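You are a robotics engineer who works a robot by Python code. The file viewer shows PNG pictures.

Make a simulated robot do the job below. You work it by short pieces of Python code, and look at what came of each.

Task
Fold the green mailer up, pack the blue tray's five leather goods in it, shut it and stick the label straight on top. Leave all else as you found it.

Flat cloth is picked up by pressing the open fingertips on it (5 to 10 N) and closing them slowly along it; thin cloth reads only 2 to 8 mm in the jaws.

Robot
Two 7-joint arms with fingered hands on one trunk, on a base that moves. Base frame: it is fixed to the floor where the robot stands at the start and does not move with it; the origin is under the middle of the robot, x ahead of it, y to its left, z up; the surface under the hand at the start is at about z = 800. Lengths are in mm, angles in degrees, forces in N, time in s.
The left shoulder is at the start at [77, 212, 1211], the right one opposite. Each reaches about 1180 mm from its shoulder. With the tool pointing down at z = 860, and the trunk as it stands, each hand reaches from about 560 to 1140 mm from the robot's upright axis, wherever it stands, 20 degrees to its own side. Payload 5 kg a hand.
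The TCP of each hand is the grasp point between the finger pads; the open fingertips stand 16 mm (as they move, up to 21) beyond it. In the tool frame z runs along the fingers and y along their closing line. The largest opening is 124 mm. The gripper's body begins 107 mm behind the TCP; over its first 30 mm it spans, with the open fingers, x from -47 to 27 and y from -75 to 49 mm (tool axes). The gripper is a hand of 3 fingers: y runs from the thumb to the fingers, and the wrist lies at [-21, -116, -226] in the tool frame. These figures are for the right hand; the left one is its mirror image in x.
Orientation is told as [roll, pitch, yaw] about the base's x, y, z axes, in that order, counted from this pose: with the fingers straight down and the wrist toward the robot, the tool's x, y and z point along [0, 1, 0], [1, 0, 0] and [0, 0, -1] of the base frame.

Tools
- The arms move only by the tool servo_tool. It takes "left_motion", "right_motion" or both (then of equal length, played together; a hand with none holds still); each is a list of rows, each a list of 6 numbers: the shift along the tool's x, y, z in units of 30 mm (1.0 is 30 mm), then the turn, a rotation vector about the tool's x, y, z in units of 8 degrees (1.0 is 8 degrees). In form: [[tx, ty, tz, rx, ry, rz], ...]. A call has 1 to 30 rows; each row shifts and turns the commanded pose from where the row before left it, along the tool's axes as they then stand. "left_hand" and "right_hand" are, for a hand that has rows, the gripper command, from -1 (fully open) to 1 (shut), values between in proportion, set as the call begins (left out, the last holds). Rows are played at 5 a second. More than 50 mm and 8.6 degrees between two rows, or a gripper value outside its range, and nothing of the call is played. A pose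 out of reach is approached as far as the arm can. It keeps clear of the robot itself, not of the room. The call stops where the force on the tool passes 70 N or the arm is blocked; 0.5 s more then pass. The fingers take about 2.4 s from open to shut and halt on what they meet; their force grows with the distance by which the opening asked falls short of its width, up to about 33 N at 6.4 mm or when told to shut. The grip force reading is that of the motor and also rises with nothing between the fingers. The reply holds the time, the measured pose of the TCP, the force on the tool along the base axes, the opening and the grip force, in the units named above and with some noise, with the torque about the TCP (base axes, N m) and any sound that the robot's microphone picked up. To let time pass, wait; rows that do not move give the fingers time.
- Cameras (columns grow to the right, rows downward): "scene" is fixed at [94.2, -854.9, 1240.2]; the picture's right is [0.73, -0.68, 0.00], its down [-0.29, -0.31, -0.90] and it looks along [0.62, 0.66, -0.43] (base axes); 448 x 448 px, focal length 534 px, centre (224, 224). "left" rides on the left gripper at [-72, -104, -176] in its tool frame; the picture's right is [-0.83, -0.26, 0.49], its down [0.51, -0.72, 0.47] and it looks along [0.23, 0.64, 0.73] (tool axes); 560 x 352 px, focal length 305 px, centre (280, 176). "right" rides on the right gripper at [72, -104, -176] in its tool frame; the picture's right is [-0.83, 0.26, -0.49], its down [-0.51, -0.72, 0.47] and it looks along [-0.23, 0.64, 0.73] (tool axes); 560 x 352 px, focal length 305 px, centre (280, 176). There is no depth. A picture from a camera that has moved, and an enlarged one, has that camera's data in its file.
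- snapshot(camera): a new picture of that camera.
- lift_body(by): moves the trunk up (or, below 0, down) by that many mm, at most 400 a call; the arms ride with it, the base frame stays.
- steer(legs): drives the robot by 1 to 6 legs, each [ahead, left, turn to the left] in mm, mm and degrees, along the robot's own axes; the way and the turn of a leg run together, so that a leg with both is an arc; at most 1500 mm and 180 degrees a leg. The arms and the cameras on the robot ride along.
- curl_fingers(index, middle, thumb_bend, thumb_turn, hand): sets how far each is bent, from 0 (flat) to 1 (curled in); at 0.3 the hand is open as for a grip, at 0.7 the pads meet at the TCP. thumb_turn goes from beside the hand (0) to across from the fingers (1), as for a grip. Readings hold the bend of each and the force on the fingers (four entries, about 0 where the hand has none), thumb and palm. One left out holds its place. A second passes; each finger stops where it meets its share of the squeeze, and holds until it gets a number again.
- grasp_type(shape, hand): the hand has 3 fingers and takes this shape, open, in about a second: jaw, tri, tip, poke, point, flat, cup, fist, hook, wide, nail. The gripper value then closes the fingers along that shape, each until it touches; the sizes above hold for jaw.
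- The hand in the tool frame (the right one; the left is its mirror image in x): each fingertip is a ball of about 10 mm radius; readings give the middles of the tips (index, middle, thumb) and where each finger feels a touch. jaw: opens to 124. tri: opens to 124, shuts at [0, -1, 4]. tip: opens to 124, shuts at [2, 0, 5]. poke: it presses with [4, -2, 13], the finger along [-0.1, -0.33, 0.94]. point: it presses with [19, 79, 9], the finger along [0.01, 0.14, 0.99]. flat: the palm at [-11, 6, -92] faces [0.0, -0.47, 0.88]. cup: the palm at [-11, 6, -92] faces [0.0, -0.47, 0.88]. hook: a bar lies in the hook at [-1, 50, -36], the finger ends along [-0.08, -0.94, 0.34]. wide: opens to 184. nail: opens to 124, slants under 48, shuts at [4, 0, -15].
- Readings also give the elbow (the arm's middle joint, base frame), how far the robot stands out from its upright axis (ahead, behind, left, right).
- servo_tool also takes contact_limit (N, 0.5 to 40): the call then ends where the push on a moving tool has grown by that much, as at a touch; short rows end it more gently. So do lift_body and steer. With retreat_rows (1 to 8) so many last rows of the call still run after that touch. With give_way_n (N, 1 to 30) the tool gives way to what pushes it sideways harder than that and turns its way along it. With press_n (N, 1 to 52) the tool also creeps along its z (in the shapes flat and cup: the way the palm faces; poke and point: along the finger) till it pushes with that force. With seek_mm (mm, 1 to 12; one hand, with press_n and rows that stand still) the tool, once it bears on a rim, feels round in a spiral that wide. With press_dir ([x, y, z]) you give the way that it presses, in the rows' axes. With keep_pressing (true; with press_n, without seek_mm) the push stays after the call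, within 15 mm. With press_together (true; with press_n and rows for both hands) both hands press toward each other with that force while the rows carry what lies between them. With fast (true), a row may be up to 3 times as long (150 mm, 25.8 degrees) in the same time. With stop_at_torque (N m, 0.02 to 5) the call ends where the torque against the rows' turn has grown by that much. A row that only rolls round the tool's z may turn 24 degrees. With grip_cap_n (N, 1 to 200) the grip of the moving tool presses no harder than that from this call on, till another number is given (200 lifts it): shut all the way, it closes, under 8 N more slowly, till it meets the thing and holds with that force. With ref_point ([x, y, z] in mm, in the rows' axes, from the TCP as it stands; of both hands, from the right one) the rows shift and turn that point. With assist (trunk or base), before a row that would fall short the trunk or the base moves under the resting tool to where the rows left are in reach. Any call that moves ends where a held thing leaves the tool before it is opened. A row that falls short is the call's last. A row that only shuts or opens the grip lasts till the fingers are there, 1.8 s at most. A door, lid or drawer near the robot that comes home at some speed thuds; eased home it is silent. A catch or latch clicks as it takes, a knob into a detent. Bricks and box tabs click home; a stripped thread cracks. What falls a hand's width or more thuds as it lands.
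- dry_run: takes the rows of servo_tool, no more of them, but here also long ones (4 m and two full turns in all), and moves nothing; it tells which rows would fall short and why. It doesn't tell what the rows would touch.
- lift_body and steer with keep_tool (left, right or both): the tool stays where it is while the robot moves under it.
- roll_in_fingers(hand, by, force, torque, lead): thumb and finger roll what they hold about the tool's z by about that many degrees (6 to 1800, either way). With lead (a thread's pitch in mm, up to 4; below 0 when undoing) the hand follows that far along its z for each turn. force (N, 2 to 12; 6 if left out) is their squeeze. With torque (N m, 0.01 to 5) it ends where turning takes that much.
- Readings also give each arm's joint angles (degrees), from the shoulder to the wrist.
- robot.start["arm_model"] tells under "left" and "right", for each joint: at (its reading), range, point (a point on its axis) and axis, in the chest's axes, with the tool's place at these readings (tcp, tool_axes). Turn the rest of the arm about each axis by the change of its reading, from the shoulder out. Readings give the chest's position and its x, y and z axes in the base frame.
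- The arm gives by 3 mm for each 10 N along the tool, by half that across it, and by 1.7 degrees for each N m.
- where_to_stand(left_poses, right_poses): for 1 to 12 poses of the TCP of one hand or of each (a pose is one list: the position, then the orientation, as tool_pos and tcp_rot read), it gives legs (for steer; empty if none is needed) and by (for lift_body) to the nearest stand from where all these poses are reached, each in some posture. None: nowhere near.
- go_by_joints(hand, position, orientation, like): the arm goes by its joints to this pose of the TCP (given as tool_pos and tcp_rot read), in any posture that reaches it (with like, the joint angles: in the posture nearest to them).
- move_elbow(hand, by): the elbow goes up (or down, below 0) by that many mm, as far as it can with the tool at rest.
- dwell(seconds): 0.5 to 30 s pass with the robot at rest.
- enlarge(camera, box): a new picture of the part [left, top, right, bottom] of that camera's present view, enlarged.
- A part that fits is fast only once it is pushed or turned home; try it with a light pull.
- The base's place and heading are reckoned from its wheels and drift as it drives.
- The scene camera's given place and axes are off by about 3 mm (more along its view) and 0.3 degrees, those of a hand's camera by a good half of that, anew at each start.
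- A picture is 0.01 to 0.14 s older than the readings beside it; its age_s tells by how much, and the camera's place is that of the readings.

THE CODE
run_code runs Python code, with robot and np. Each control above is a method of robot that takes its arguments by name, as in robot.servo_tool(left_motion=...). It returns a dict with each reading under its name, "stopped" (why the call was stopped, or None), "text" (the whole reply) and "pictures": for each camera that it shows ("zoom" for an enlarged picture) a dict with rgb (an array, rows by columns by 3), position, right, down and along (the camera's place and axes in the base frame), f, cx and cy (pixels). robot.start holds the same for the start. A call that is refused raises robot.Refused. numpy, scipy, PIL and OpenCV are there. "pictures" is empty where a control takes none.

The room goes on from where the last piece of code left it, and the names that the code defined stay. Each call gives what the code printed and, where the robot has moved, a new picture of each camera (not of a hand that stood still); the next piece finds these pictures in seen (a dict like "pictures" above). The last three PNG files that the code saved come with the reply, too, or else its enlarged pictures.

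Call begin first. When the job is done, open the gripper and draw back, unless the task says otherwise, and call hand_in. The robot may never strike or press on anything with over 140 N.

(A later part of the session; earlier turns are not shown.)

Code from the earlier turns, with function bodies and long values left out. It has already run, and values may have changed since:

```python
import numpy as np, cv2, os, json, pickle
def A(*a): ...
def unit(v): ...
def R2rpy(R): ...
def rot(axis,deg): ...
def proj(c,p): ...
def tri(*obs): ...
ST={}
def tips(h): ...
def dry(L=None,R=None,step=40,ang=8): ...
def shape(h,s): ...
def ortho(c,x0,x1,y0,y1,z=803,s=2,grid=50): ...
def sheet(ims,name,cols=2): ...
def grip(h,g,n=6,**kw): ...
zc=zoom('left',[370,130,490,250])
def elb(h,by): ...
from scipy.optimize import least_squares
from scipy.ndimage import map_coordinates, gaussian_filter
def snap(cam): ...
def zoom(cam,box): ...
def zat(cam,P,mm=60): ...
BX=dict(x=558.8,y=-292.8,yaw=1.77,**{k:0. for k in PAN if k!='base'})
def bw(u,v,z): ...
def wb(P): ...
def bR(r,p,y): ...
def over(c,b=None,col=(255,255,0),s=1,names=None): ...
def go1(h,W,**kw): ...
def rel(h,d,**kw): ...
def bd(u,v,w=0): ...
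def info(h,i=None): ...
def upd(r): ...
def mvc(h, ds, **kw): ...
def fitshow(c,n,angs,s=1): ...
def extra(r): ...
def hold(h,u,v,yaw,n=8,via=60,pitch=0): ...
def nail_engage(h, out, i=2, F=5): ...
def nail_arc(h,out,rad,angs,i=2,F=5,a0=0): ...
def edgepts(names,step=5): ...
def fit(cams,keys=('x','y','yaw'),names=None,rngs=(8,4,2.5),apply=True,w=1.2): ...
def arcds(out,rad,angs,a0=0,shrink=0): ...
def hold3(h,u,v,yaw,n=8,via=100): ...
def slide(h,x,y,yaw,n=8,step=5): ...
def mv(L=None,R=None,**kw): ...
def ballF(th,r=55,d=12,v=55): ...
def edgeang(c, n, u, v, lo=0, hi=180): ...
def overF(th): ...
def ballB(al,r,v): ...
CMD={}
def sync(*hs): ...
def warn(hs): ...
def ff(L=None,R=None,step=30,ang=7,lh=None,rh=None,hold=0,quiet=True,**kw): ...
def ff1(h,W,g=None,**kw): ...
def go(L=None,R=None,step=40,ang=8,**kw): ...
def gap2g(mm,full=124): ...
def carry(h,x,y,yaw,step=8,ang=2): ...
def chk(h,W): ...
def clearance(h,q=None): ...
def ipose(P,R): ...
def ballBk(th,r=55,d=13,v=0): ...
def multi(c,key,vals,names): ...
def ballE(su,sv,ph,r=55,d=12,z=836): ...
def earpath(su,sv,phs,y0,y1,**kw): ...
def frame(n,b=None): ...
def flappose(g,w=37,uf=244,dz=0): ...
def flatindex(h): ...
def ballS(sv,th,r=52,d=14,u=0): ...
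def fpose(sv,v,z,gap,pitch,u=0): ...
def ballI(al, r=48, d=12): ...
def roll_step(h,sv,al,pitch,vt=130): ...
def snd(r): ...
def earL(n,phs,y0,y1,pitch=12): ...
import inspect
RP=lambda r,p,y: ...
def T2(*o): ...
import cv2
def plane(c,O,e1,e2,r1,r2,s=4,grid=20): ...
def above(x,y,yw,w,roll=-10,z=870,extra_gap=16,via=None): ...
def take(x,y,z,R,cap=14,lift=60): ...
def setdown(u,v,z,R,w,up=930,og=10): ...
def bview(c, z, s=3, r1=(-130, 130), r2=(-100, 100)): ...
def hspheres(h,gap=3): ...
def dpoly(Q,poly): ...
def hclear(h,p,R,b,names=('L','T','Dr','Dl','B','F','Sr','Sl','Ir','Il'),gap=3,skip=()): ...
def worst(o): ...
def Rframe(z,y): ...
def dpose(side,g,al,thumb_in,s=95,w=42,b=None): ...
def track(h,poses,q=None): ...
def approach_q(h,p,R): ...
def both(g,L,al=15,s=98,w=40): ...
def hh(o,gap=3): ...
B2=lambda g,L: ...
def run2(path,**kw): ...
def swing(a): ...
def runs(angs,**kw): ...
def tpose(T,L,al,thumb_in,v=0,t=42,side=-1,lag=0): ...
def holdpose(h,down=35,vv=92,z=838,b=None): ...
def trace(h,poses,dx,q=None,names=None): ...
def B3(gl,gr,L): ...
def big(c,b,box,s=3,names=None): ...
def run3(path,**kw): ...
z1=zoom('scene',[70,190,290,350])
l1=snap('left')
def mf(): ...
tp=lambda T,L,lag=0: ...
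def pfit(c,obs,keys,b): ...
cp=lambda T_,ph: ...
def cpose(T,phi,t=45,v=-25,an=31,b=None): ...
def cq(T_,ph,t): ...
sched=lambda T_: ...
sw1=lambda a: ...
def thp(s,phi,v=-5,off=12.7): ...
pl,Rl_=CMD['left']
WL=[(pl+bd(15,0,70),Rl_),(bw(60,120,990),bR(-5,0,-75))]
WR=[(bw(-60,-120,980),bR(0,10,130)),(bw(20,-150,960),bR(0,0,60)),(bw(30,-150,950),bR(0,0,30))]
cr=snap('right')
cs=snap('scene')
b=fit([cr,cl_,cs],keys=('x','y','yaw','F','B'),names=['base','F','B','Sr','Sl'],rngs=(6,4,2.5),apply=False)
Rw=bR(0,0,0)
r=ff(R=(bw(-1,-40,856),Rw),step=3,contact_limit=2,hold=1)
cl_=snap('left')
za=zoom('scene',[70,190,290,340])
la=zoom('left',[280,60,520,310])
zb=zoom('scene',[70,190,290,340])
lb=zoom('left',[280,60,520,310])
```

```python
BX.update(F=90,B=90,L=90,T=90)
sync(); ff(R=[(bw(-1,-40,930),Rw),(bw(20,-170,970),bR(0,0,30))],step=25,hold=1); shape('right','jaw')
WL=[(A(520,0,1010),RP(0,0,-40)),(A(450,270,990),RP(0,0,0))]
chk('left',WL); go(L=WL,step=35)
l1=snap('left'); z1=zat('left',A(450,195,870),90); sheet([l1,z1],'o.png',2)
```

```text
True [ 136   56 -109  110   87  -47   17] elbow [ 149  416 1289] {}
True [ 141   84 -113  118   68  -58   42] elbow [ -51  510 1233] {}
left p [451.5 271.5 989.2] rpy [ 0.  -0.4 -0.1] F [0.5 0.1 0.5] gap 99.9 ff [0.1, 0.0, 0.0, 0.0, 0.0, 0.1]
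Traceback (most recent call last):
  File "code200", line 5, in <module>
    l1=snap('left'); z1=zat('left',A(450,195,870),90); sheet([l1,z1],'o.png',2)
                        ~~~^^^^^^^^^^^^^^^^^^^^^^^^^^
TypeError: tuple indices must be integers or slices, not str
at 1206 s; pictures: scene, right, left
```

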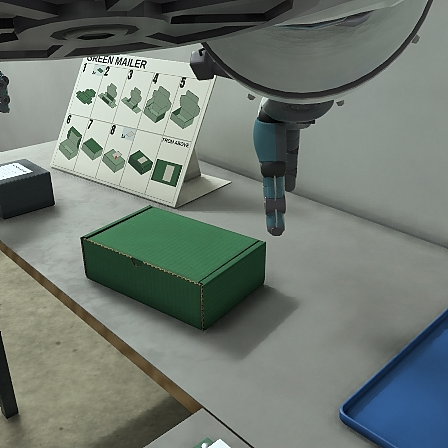

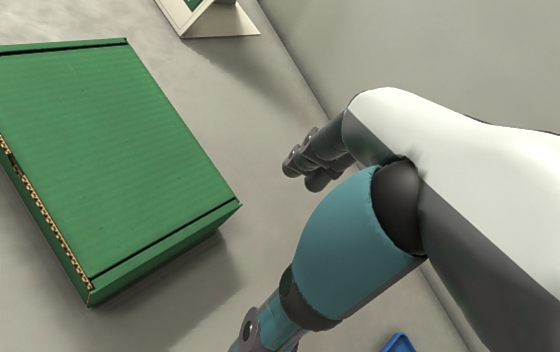

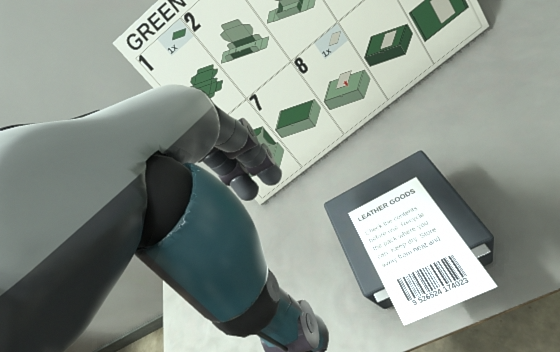

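```python
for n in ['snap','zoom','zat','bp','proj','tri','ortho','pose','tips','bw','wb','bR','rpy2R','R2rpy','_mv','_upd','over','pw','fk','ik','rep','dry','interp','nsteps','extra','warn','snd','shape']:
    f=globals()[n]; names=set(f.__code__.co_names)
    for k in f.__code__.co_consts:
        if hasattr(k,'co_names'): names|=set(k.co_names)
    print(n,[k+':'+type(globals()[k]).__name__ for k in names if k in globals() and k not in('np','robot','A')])
```

```text
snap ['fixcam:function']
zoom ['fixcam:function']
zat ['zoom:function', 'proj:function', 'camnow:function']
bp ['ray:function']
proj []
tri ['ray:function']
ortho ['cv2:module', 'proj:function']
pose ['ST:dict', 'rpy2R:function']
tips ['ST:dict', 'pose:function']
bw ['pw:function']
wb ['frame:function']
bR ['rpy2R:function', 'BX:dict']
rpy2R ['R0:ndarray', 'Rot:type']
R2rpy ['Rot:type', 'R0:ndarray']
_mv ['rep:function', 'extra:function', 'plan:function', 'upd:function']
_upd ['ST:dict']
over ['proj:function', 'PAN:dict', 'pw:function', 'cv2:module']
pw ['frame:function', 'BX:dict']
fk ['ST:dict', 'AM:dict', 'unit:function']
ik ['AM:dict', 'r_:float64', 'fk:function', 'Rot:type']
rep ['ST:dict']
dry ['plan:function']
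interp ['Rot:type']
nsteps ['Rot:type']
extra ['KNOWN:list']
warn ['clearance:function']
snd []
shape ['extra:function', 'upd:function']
at 1206 s; pictures: none, as the robot has not moved
```

```python
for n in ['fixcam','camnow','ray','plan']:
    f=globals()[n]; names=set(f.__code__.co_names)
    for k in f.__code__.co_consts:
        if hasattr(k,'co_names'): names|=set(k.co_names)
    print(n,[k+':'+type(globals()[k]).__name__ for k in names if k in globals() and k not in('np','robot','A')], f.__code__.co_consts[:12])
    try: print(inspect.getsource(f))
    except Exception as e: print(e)
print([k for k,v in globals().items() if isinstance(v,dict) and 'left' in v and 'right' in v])
```

```text
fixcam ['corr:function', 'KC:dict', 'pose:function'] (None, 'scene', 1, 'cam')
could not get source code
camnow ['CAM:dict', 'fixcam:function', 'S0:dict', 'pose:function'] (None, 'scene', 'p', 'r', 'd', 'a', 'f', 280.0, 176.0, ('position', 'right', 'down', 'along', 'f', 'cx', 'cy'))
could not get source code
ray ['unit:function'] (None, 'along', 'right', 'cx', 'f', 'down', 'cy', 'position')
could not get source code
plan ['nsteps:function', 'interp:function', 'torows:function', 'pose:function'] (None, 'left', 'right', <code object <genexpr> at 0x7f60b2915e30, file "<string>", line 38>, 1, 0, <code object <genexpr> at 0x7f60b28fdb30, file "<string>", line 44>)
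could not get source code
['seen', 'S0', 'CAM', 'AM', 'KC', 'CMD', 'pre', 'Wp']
at 1206 s; pictures: none, as the robot has not moved
```

```python
S0=robot.start['pictures']
l1=snap('left'); z1=zoom('left',[310,130,520,340]); z2=zoom('left',[280,0,490,125]); z3=zoom('scene',[95,120,195,200])
sheet([z1,z2,z3,ortho(l1,370,560,120,280,z=871,s=2.4,grid=20)],'o.png',2)
```

```text
at 1206 s; pictures: o.png
```

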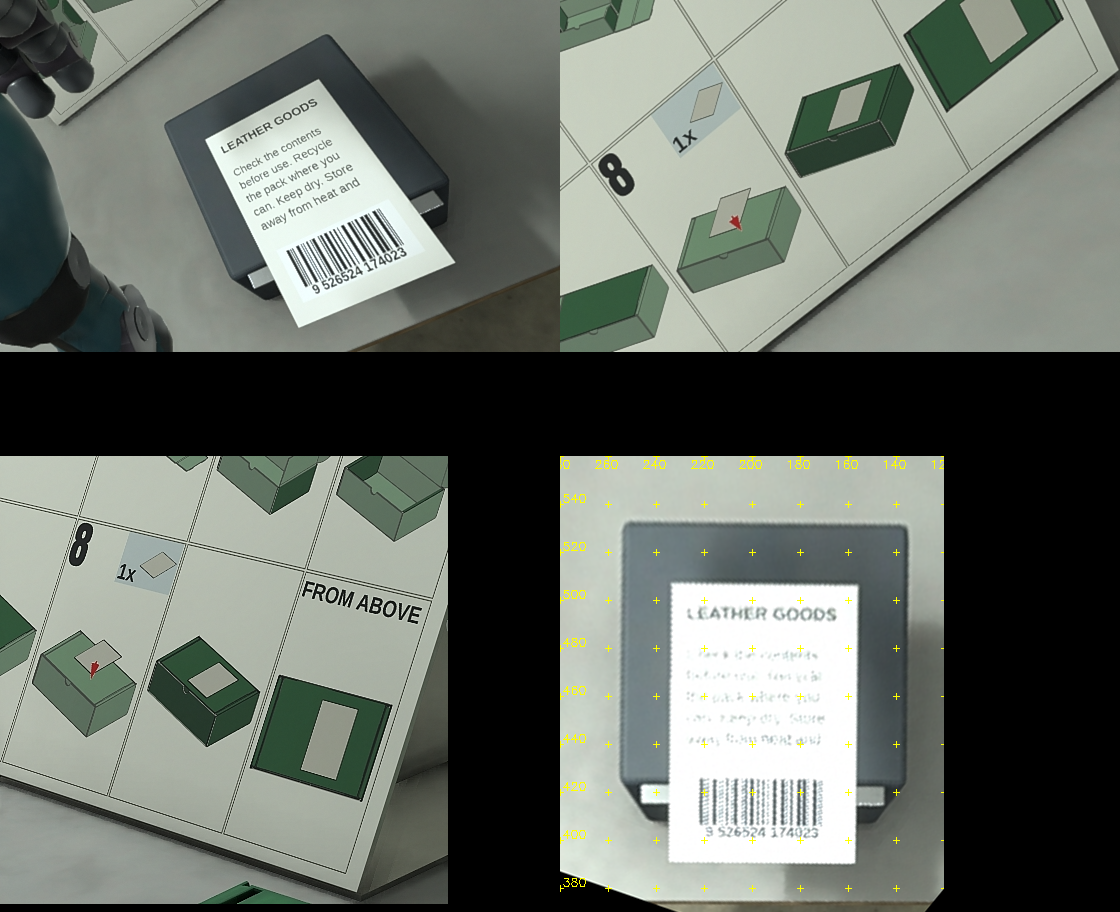

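```python
z4=zoom('scene',[146,154,188,196])
def rect(im,pts,s=3):
    W_,H_=239.4,157.4; m=15
    dst=np.float32([[m,m],[m+W_,m],[m+W_,m+H_],[m,m+H_]])*s
    M=cv2.getPerspectiveTransform(np.float32(pts),dst); o=cv2.warpPerspective(im,M,(int((W_+2*m)*s),int((H_+2*m)*s)),flags=cv2.INTER_CUBIC)
    g=o.astype(float); lab=((g[...,0]>110)&(abs(g[...,0]-g[...,1])<25)).astype(np.uint8); lab[:int((m+8)*s)]=0; lab[-int((m+8)*s):]=0; lab[:,:int((m+20)*s)]=0; lab[:,-int((m+20)*s):]=0
    c_=max(cv2.findContours(lab,cv2.RETR_EXTERNAL,cv2.CHAIN_APPROX_NONE)[0],key=cv2.contourArea); (cx,cy),(w,h),a=cv2.minAreaRect(c_)
    print('centre right',cx/s-m-W_/2,'down',cy/s-m-H_/2,'size',w/s,h/s,'ang',a); return o
def quad(im,seed):
    g=im.astype(float); m=((g[...,1]-g[...,0]>8)&(g.mean(2)<95)|(g.mean(2)<60)).astype(np.uint8); m=cv2.morphologyEx(m,cv2.MORPH_OPEN,np.ones((3,3),np.uint8))
    cs_=[c for c in cv2.findContours(m,cv2.RETR_EXTERNAL,cv2.CHAIN_APPROX_NONE)[0] if cv2.pointPolygonTest(c,seed,False)>0]
    return cv2.approxPolyDP(cv2.convexHull(cs_[0]),8,True).reshape(-1,2)
q1=quad(z4['rgb'],(224,224)); q2=quad(zc['rgb'],(280,190)); print(q1,q2)
sheet([z4,zc],'o.png',2)
```

```text
[[121  52]
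 [388 123]
 [317 352]
 [ 51 273]] [[294 112]
 [344 167]
 [267 281]
 [212 229]]
at 1206 s; pictures: o.png
```

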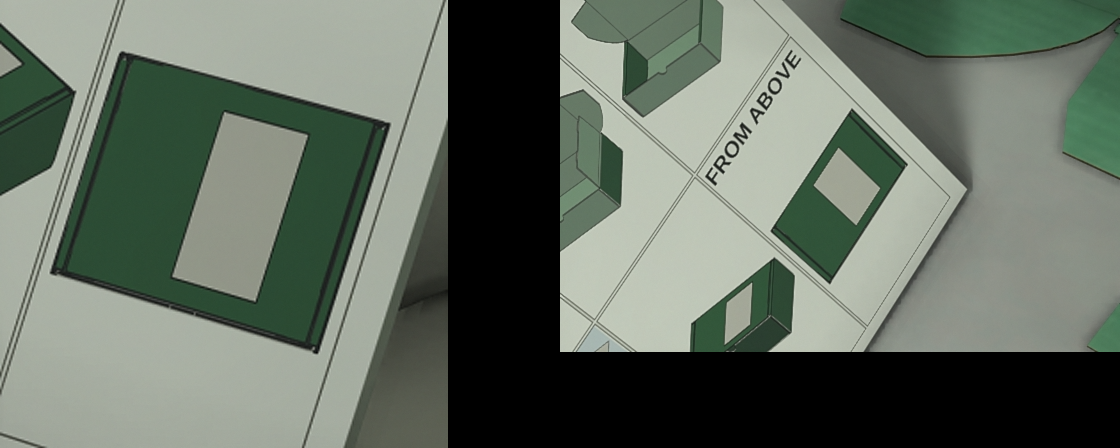

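```python
o1=rect(z4['rgb'],[(121,52),(389,123),(318,353),(51,273)],s=2)
o2=rect(zc['rgb'],[(211,230),(292,110),(346,165),(269,283)],s=2)
sheet([o1,o2],'o.png',2)
```

```text
centre right 19.799999999999997 down 0.29999999999999716 size 115.0 74.0 ang 90.0
centre right 20.227520751953122 down -0.4567214965820341 size 119.00411987304688 75.44366455078125 ang 89.58482360839844
at 1206 s; pictures: o.png
```

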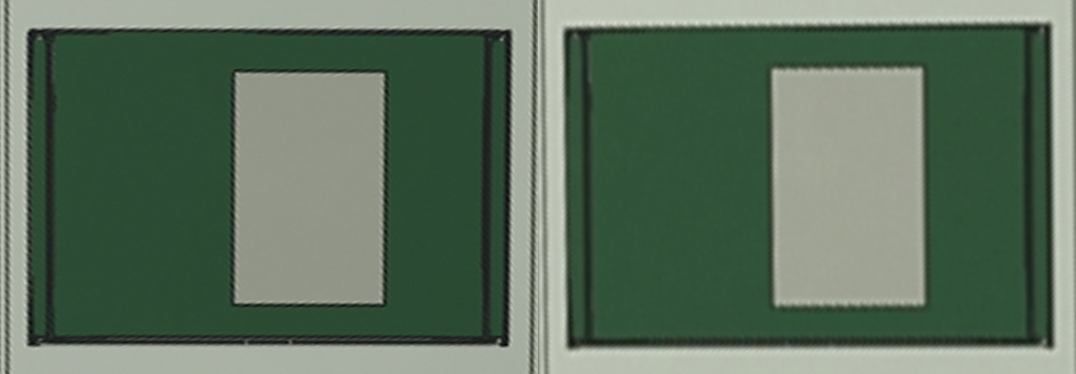

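```python
def lpose(P,yaw,dn):
    a=np.radians(dn); f=A(np.cos(np.radians(yaw)),np.sin(np.radians(yaw)),0)
    z=f*np.cos(a)+A(0,0,-np.sin(a)); y=-f*np.sin(a)+A(0,0,-np.cos(a)); return np.array(P,float),Rframe(z,y)
Pk=lpose((397,195,871),0,5); pre_=lpose((345,195,876),0,5); Pl_=lpose(bw(-52,-20,920),10.8,25)
print(R2rpy(Pk[1]))
for dx in (0,80):
    print(dx,trace('left',[lpose((400,200,1000),-60,60),lpose((380,195,960),0,40),pre_,Pk,lpose((380,195,930),0,10),lpose((400,0,960),5,20),Pl_],dx))
    print(dx,trace('left',[(A(400,230,1020),RP(0,0,-90)),(A(400,230,1020),RP(0,20,-170)),lpose((380,195,960),0,40),pre_,Pk,lpose((380,195,930),0,10),lpose((400,0,960),5,20),Pl_],dx))
```

```text
[  0.  85. 180.]
0 ['0:[132, 73, -101, 117, 92, -97, 164]', '1:X[167, 92, -144, 113, 106, -66, 169]', '2:X[-24, 143, -10, 141, 161, 61, 155]', '3:X[-23, 144, -8, 136, 161, 56, 157]', '4:X[-9, 144, -15, 141, 161, 44, 156]', '5:X[-11, 144, 1, 141, 161, 32, 164]', '6:X[-47, 144, 40, 125, 161, 33, 161]']
0 ['0:[132, 77, -102, 101, 127, -76, -70]', '1:[133, 68, -101, 107, 109, -101, -129]', '2:[129, 79, -104, 132, 78, -78, -126]', '3:X[80, 87, -89, 141, 6, -53, -93]', '4:[83, 83, -87, 136, 11, -54, -97]', '5:X[85, 87, -79, 141, 29, -58, -107]', '6:X[80, 49, -59, 140, 39, -103, -103]', '7:[89, 8, -71, 105, 33, -111, -92]']
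80 ['0:[131, 65, -100, 105, 92, -95, 160]', '1:X[156, 68, -144, 99, 123, -56, 169]', '2:X[-23, 144, -7, 133, 161, 52, 157]', '3:X[-24, 144, -3, 126, 161, 46, 158]', '4:X[-12, 144, -9, 131, 161, 35, 159]', '5:X[-13, 144, 6, 130, 161, 22, 167]', '6:X[-43, 144, 42, 115, 161, 16, 169]']
80 ['0:[129, 68, -100, 88, 129, -77, -74]', '1:[131, 60, -101, 94, 108, -102, -135]', '2:[127, 72, -103, 120, 80, -76, -130]', '3:[108, 80, -111, 134, 13, -53, -94]', '4:[109, 76, -110, 127, 17, -51, -95]', '5:[117, 79, -108, 132, 34, -56, -107]', '6:[121, 51, -102, 129, 51, -79, -90]', '7:[116, 9, -98, 94, 58, -85, -81]']
at 1206 s; pictures: none, as the robot has not moved
```

```python
sync(); ff(L=(A(470,250,1020),RP(0,0,-20)),lh=gap2g(26),hold=1)
r=upd(robot.steer(legs=[[-80,0,0]])); print(r['stopped'],[l for l in r['text'].split('\n') if 'heading' in l]); sync()
l0=snap('left')
WL=[(A(400,230,1020),RP(0,0,-90)),(A(400,230,1020),RP(0,20,-170)),lpose((370,195,960),0,40),lpose((340,195,885),0,8)]
chk('left',WL); print(dry(L=WL,step=80,ang=20)['text'][:40])
go(L=WL,step=30,ang=7); print(ST['left_joint angles'],ST['left_elbow'],ST['left_fingertips'])
l2=snap('left'); z1=zat('left',A(420,195,868),70)
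sheet([l2,z1,ortho(l0,370,560,120,280,z=871,s=2.4,grid=20),ortho(l2,370,560,120,280,z=871,s=2.4,grid=20)],'o.png',2)
```

```text
None ['robot x, y, heading: [-297.3, -175.7, -0.6]']
True [128  68 -98  89 128 -78 -73] elbow [  -4  470 1242] {}
True [ 130   60  -99   95  108 -103 -134] elbow [  51  436 1263] {}
True [ 126   73 -101  123   79  -77 -129] elbow [ -40  487 1229] {}
True [ 109   81 -109  135   20  -55  -99] elbow [-113  508 1186] {}
every row is in reach
left fingertips at the last pose, as now bent (base frame): [[340.0, 204.0, 861.0], [340.0, 180.0, 861.0], [345.0, 195.0, 907.0]]
every row is in reach
left fingertips at
left p [339.6 195.2 885.7] rpy [   0.7   82.1 -179.1] F [0.1 0.8 0.4] gap 27.8 ff [0.0, 0.0, 0.1, 0.1, 0.0, 0.0]
[106.9, 81.8, -105.9, 135.7, 20.6, -55.0, -99.5] [-116.6, 505.9, 1180.6] [[-8.7, 23.1, 5.1], [15.2, 23.5, 4.8], [0.1, -23.5, 2.8]]
at 1218 s; pictures: scene, right, left, o.png
```

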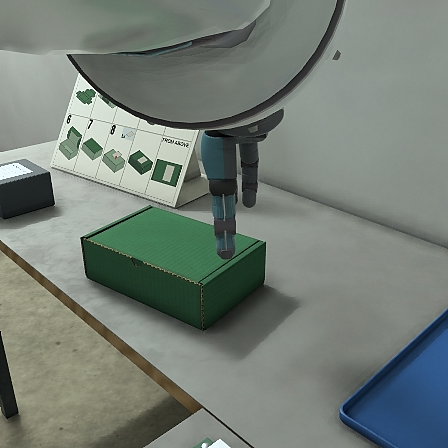

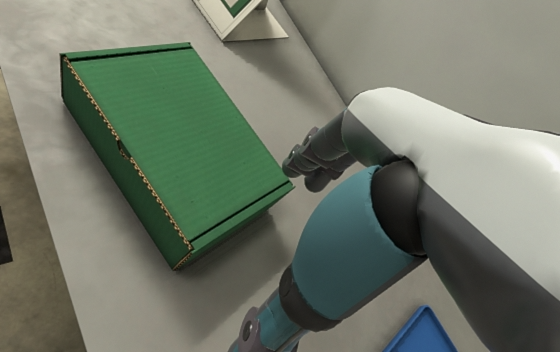

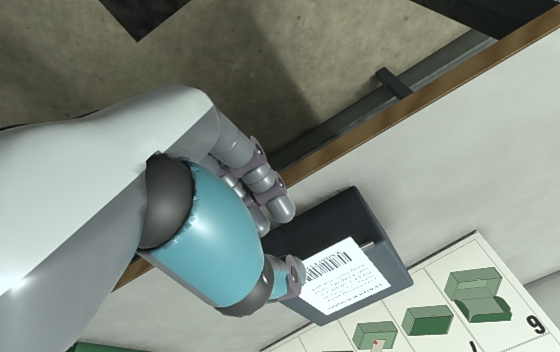

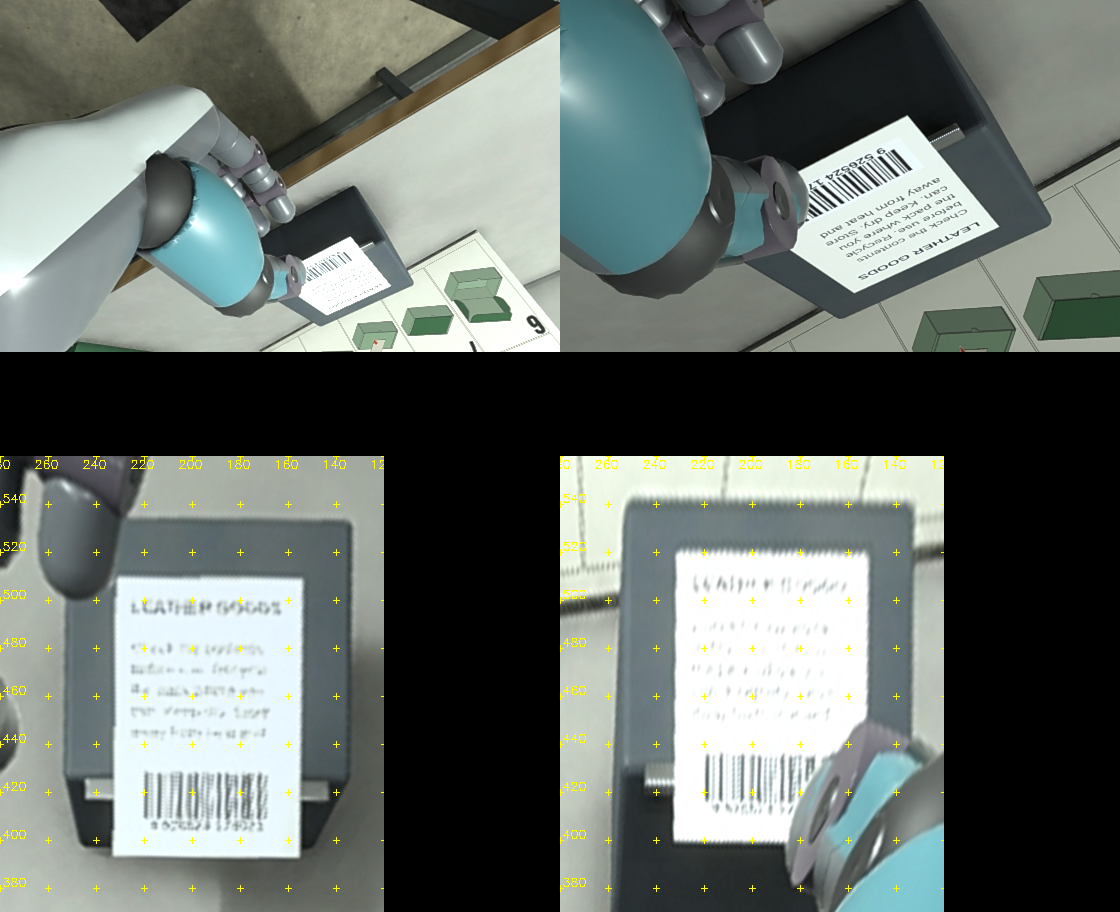

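```python
def orth2pt(c,X,Y,z=871):
    return proj(c,A(X,Y,z))
# corners read in the two top-down views (x,y at z=871)
pairs={'near left':((393,233),(399.5,232.5)),'far left':((509.5,231.5),(520.5,231.8)),'far right':((509,153.8),(520.3,152)),'bar left':((421.5,244),(425.5,244.5))}
for k,(a,b_) in pairs.items(): print(k,tri((l0,*orth2pt(l0,*a)),(l2,*orth2pt(l2,*b_))))
print(l0['position'],l2['position'])
```

```text
near left (array([391.1, 233.3, 876.2]), [0.5, 0.5])
far left (array([505.2, 232.3, 877.1]), [1.1, 1.1])
far right (array([504.8, 156.1, 877.2]), [1.1, 1.1])
bar left (array([420.3, 244.4, 873.8]), [0.6, 0.6])
[ 267.7  217.9 1193. ] [ 180.1  267.7 1012.8]
at 1218 s; pictures: none, as the robot has not moved
```

```python
go(L=[lpose((360,194.5,877),0,3)],step=12)
go(L=[lpose((397,194.5,875.8),0,3)],step=8); print(tips('left'),ST['left_finger forces'])
la=zoom('left',[220,170,430,340])
grip('left',1,n=9,grip_cap_n=10); print(tips('left'),ST['left_finger forces'],ST['left_finger_gap'],ST['left_mean force'])
lb=zoom('left',[220,170,430,340]); sheet([la,lb],'o.png',2)
```

```text
left p [360.5 194.6 877.7] rpy [ -2.4  87.1 177.5] F [ 0.2 -0.3  0. ] gap 27.8 ff [0.0, 0.1, 0.0, 0.0, 0.0, 0.1]
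left p [397.1 193.4 874.9] rpy [ -2.2  87.1 177.6] F [-0.8 -0.1 -0.2] gap 27.8 ff [0.0, 0.1, 0.0, 0.0, 0.0, 0.0]
[[401.1 202.1 851.6]
 [400.7 178.2 851.2]
 [401.1 193.2 898.2]] [0.0, 0.1, 0.0, 0.0, 0.0, 0.0]
  >> left_mean force: [0.05, 0.0, 0.08] | left_touch: [[-9.0, -1.1, 3.7], [14.9, -1.0, 4.1], [0.0, -0.9, 2.5]] | right_mean force: [0.0, 0.0, -0.05]
[[401.7 202.6 867.9]
 [400.7 178.  867.9]
 [400.5 193.8 884.7]] [5.3, 2.6, 0.0, 0.1, 7.8, 0.0] 0.0 [0.05, 0.0, 0.08]
at 1225 s; pictures: scene, left, o.png
```

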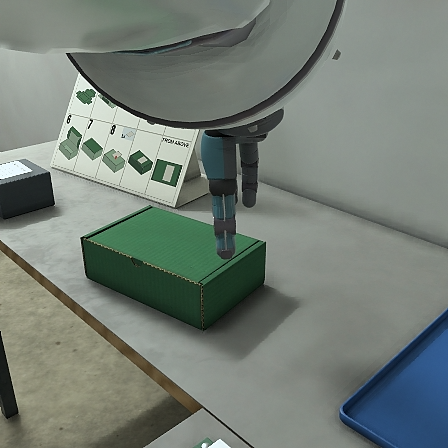

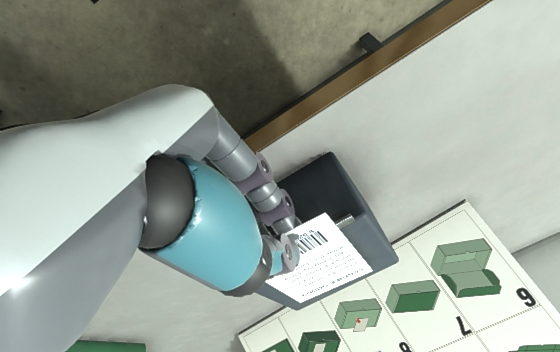

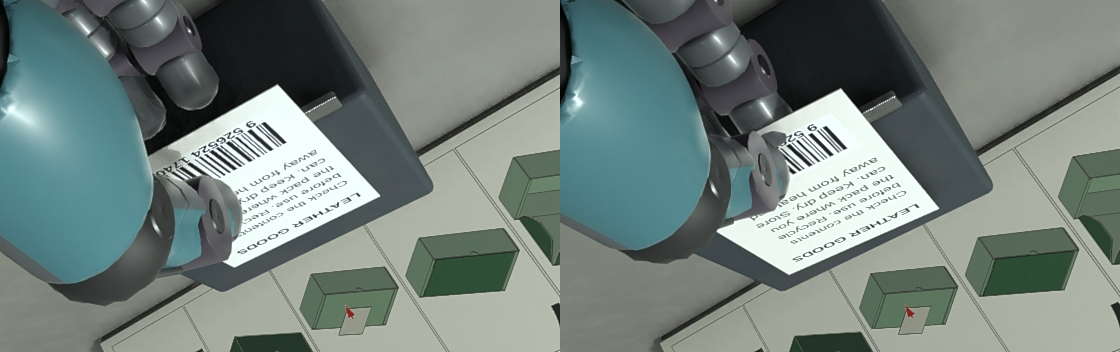

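```python
sync('left'); p,R=CMD['left']
ff(L=(p+A(-3,0,8),R),step=2,hold=2); print(ST['left_mean force'],ST['left_finger forces'],ST.get('left_touch'))
la=zoom('left',[220,170,430,340])
ff(L=(p+A(-8,0,45),R),step=6,hold=3); print(ST['left_mean force'],ST['left_finger forces'],ST.get('left_touch'))
lb=zoom('left',[220,170,430,340]); zs=zoom('scene',[0,100,120,220]); sheet([la,lb,zs],'o.png',3)
```

```text
[0.16, 0.11, 0.04] [5.3, 2.7, 0.0, 0.0, 7.7, 0.1] [[-9.5, -0.7, 4.3], [14.8, -1.1, 4.6], [-0.1, -0.8, 3.0]]
[-0.06, 0.24, -0.06] [5.8, 2.2, 0.0, 0.0, 8.0, 0.0] [[-7.3, -0.6, 4.6], [15.7, -0.2, 4.6], [-1.3, -0.9, 4.2]]
at 1228 s; pictures: scene, left, o.png
```

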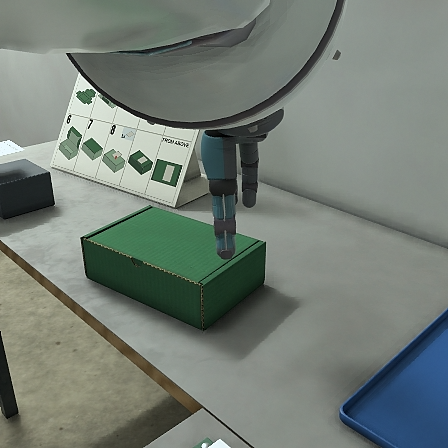

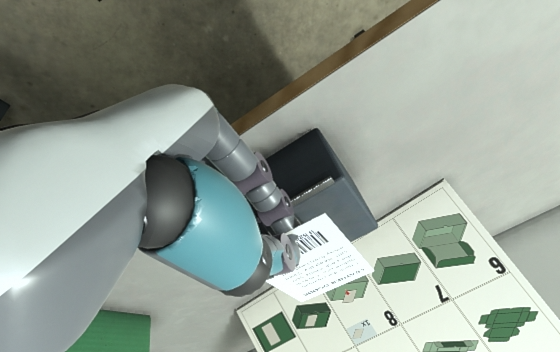

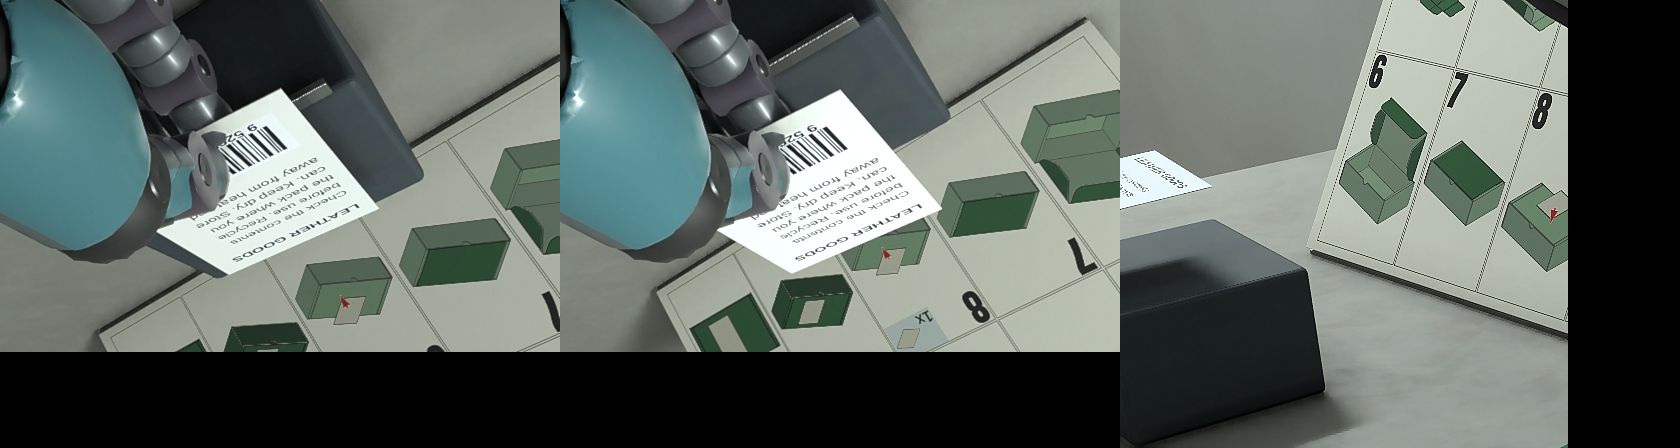

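```python
cr=snap('right'); cs=snap('scene')
NB=['base','F','B','Sr','Sl']
b1=fit([cr],names=NB,rngs=(6,4,2.5),apply=False); b2=fit([cs],names=NB,rngs=(6,4,2.5),apply=False)
BX.update(x=b1['x'],y=b1['y'],yaw=b1['yaw'])
WR=[(bw(70,-190,960),bR(-10,0,60))]
go(R=WR)
WL=[lpose((385,190,965),0,10),lpose((410,0,965),5,20),lpose(bw(-46,-20,945),BX['yaw'],26)]
chk('left',WL); go(L=WL,step=25,ang=5); print(ST['left_joint angles'],ST['left_finger forces'])
cr=snap('right'); cl_=snap('left'); cs=snap('scene')
zl=zoom('left',[200,150,450,340]); zs=zoom('scene',[90,160,280,330]); sheet([zl,cr,zs],'o.png',3)
```

```text
fit {'x': 525.3, 'y': -273.6, 'yaw': 10.4} n [133] med 0.14
fit {'x': 524.2, 'y': -276.5, 'yaw': 10.4} n [36] med 0.04
right p [ 628.1 -449.6  959.6] rpy [-10.2  -0.1  70.3] F [-0.3 -0.5 -0.2] gap 121.9 ff [0.0, 0.0, 0.0, 0.1, 0.0, 0.0]
True [ 116   80 -101  133   39  -59 -110] elbow [ -96  503 1200] {}
True [118  51 -98 128  51 -81 -92] elbow [ 115  386 1203] {}
True [116  10 -94  94  60 -88 -84] elbow [ 259   85 1183] {}
left p [ 484.3 -301.6  945.8] rpy [   0.4   64.1 -169.4] F [ 0.5 -0.3 -0.8] gap 0.0 ff [5.5, 2.1, 0.0, 0.0, 7.7, 0.0]
[117.1, 10.0, -94.7, 94.0, 60.4, -87.7, -83.5] [5.5, 2.1, 0.0, 0.0, 7.7, 0.0]
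at 1237 s; pictures: scene, right, left, o.png
```

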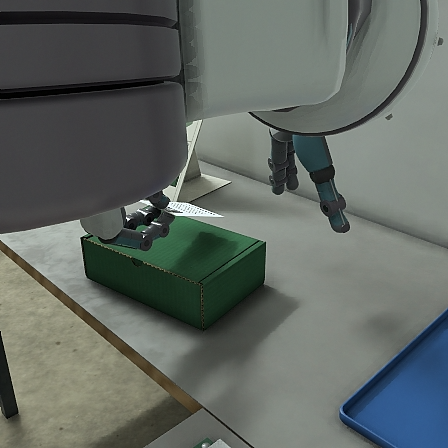

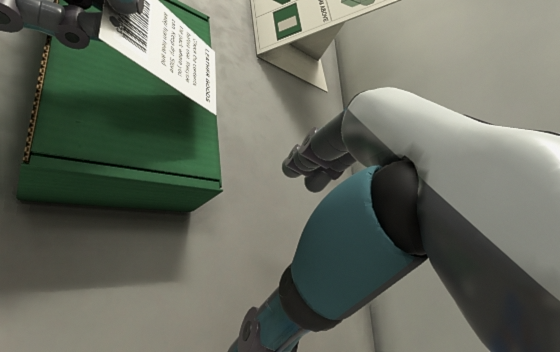

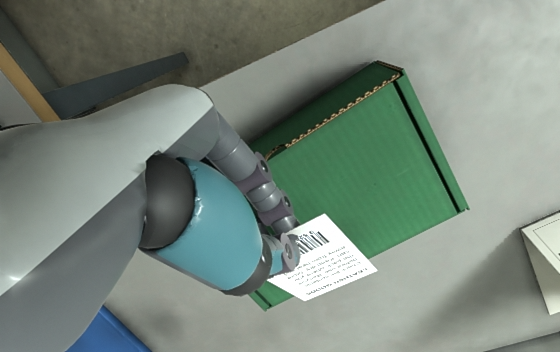

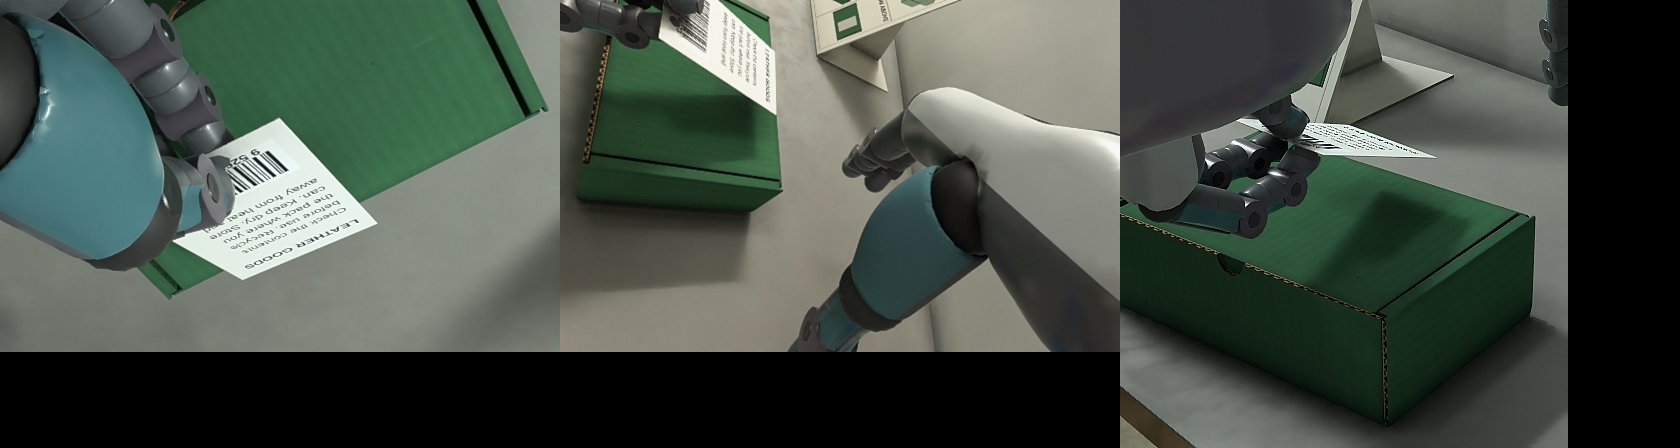

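```python
from scipy.spatial.transform import Rotation as Rot_
LW,LH=115.5,77.2
def labpts(x,bb):
    R=Rot_.from_euler('ZYX',x[3:],degrees=True).as_matrix(); C=np.array([[-1,1,0],[1,1,0],[1,-1,0],[-1,-1,0]])*A(LW/2,LH/2,0)
    Q=C@R.T+x[:3]; Rb=rot([0,0,1],bb['yaw']); return Q@Rb.T+A(bb['x'],bb['y'],0)   # near-left, far-left, far-right, near-right
def labfit(obs,x0,fix=None,iters=(6,3,1.5)):
    x=np.array(x0,float)
    for rng in iters:
        M=[]
        for c,bb in obs:
            g=gaussian_filter(c['rgb'].astype(float).min(2),0.6); P=labpts(x,bb); cen=P.mean(0); H_,W_=g.shape
            for i in range(4):
                a,b_=P[i],P[(i+1)%4]; n=unit((a+b_)/2-cen)
                for t in np.linspace(0.04,0.96,24):
                    ts=np.arange(-rng,rng+.01,0.1); uv=proj(c,a+(b_-a)*t+n*ts[:,None])
                    if uv.min()<2 or uv[:,0].max()>W_-2 or uv[:,1].max()>H_-2: continue
                    v=map_coordinates(g,[uv[:,1]-.5,uv[:,0]-.5],order=1); hi=np.percentile(v[:len(v)//3],80); lo=v[-3:].mean()
                    if hi<150 or hi-lo<40: continue
                    k=np.where(v>(hi+lo)/2)[0][-1]; M.append((c,bb,i,uv[k]))
        def res(x_):
            out=[]; cache={}
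            for c,bb,i,q in M:
                if id(c) not in cache: cache[id(c)]=proj(c,labpts(x_,bb))
                U=cache[id(c)]; d=unit(U[(i+1)%4]-U[i]); e=q-U[i]; out.append((d[0]*e[1]-d[1]*e[0])*300/c['f'])
            pr=(x_-np.array(x0))*0.02
            if fix: 
                for k,(v_,w_) in fix.items(): pr[k]=(x_[k]-v_)*w_
            return np.r_[out,pr]
        s=least_squares(res,x,loss='cauchy',f_scale=0.4); x=s.x
    print('label u,v,z,yaw,pitch,roll',np.round(x,1),'n',len(M),'med',round(float(np.median(abs(s.fun))),2)); return x
def labover(c,x,bb):
    im=c['rgb'].copy(); cv2.polylines(im,[np.int32(np.round((proj(c,labpts(x,bb))-.5)*16))],True,(255,0,0),1,cv2.LINE_AA,4); return im
bl=fit([cl_],names=NB,rngs=(6,4,2.5),apply=False); br=fit([cr],names=NB,rngs=(6,4,2.5),apply=False); bs=fit([zs],names=NB,rngs=(6,4,2.5),apply=False)
for nm,o_ in (('near-left',[(zl,278,118)]),('far-left',[(zl,377,223),(cr,210,24),(zs,260,128)]),('far-right',[(zl,243,280),(cr,216,115),(zs,317,157)]),('near-right',[(cr,99,39),(zs,194,154)])):
    if len(o_)>1: P,e=tri(*o_); print(nm,wb(P),e)
x=labfit([(zl,bl),(cr,br),(zs,bs)],[2,-18,930,2,18,0])
sheet([labover(zl,x,bl),labover(cr,x,br),labover(zs,x,bs)],'o.png',3)
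```

```text
fit {'x': 525.8, 'y': -273.5, 'yaw': 10.0} n [12] med 0.09
fit {'x': 525.2, 'y': -278.5, 'yaw': 10.7} n [39] med 0.06
fit {'x': 523.8, 'y': -279.2, 'yaw': 10.2} n [48] med 0.15
far-left [ 52.4  13.9 919.2] [7.3, 19.3, 23.8]
far-right [ 58.3 -56.6 904.4] [1.1, 1.5, 0.6]
near-right [-49.2 -51.7 942.4] [3.6, 3.6]
label u,v,z,yaw,pitch,roll [  3.8 -18.5 930.    0.1  21.5   2.8] n 148 med 0.05
at 1237 s; pictures: o.png
```

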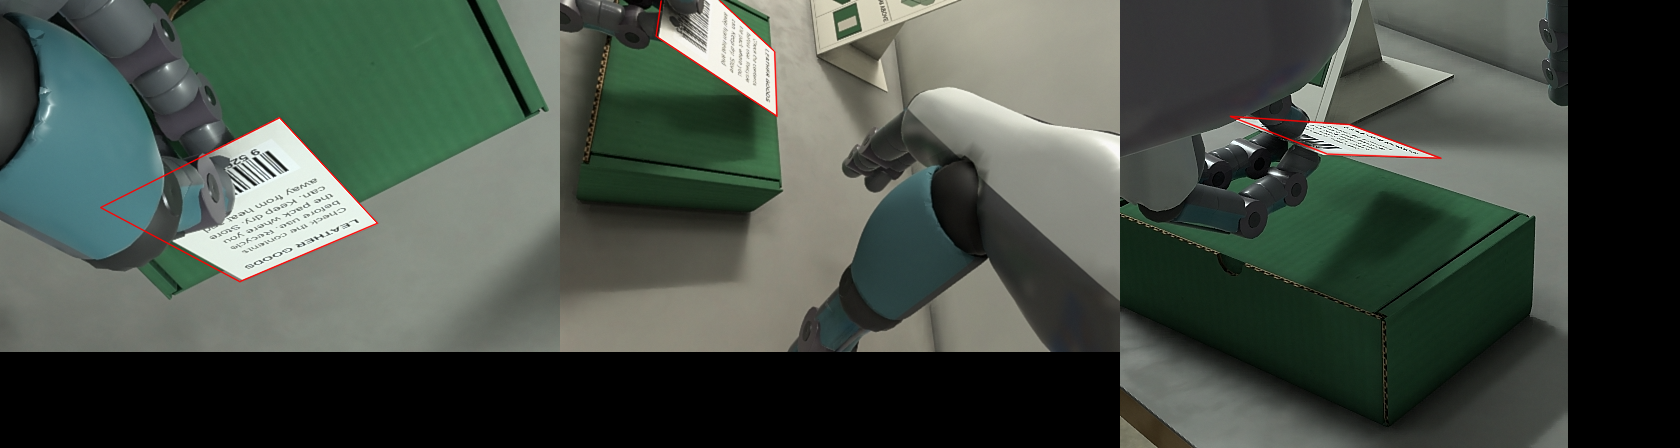

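```python
print({k:round(float(BX[k]),1) for k in('x','y','yaw')})
sheet([bview(cl_,875.5,s=2.6,r1=(-140,140)),bview(cr,875.5,s=2.6,r1=(-140,140)),bview(zs,875.5,s=2.6,r1=(-140,140))],'o.png',2)
```

```text
{'x': 525.3, 'y': -273.6, 'yaw': 10.4}
at 1237 s; pictures: o.png
```

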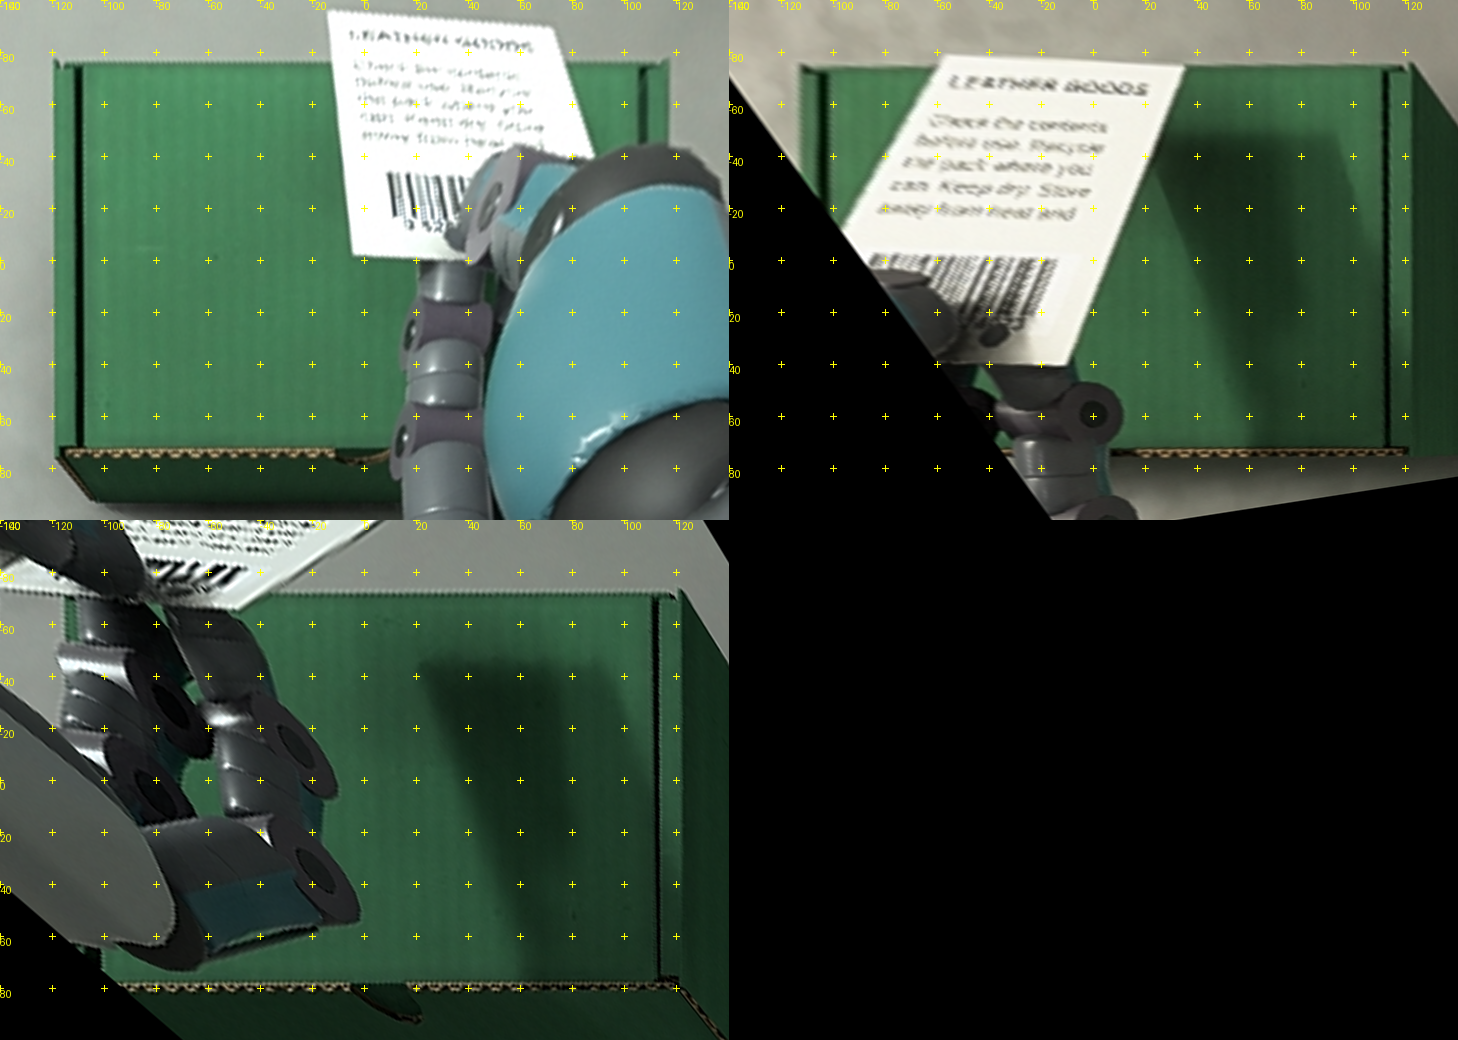

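```python
grip('right',gap2g(30),n=6); FT=np.array(ST['right_fingertips'])
def f_(a):
    D=((FT[0]-FT[2])@bR(-10,a[0],a[1]).T)@rot([0,0,1],BX['yaw']); return [D[0],D[2]]
a=least_squares(f_,[0,80]).x; Rp=bR(-10,*a); mid=(FT[0]+FT[2])/2; print(a,((FT-mid)@Rp.T)@rot([0,0,1],BX['yaw']))
pin=lambda z,u=50,v=-24:(bw(u,v,z)-Rp@mid,Rp)
# label correction
C=labpts(x,bl); far=(C[1]+C[2])/2; la_=unit(far-(C[0]+C[3])/2)
p,R=CMD['left']; Q=rot(bd(0,1,0),-2.0)@rot(la_,-2.8)
pL=far+Q@(p-far); RL=Q@R
WR=[pin(975,70,-90),pin(950)]
chk('right',WR); print([hh({'left':(pL,RL),'right':w},30) for w in WR],hh({'left':(pL-A(0,0,31),RL),'right':pin(889)},30))
ff(L=(pL-A(0,0,18),RL),step=6,hold=1); go(R=WR,step=20)
go(L=(pL-A(0,0,26),RL),R=pin(915),step=6)
cl_=snap('left'); zl=zoom('left',[200,150,500,340]); cr=snap('right'); zs=zoom('scene',[90,170,280,340])
bl=fit([cl_],names=NB,rngs=(4,2.5),apply=False)
x=labfit([(zl,bl)],x+[0,0,-27,0,-2,-2.8])
sheet([labover(zl,x,bl),cr,zs,bview(cl_,876,s=2,r1=(-140,140))],'o.png',2); print(wb(labpts(x,bl)))
```

```text
>> left_mean force: [-0.02, 0.02, 0.03] | left_touch: [[-8.5, -0.9, 3.1], [16.2, -0.2, 3.8], [-0.3, -0.6, 4.0]] | right_mean force: [0.02, 0.1, -0.14]
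[-2.9 81.2] [[ -0.   25.1  -0. ]
 [ 23.2  21.4   4.2]
 [  0.  -25.1   0. ]]
True [122  36 -96  63 130 -64 -78] elbow [ 187 -639 1222] {}
True [122  36 -98  72 127 -57 -71] elbow [ 187 -639 1218] {}
[89, 66] 60
right p [ 581.5 -288.1  954.5] rpy [-10.1  -2.8  91.8] F [-0.3 -0.2 -0.1] gap 29.5 ff [0.1, 0.0, 0.1, 0.1, 0.1, 0.0]
left p [ 479.8 -301.   916.5] rpy [   6.1   65.7 -163.2] F [-0.3 -0.6  0.1] gap 0.5 ff [5.2, 2.8, 0.0, 0.0, 8.0, 0.0]
right p [ 581.9 -285.5  919.9] rpy [-10.1  -2.8  91.8] F [-0.3  1.2  0. ] gap 29.5 ff [0.1, 0.0, 0.0, 0.0, 0.0, 0.0]
fit {'x': 526.0, 'y': -274.3, 'yaw': 10.4} n [47] med 0.03
label u,v,z,yaw,pitch,roll [  3.5 -17.9 902.   -0.9  18.7   1. ] n 29 med 0.0
[[-49.7  20.8 921.2]
 [ 59.6  18.9 884.1]
 [ 57.9 -58.2 882.9]
 [-51.5 -56.4 919.9]]
at 1247 s; pictures: scene, right, left, o.png
```

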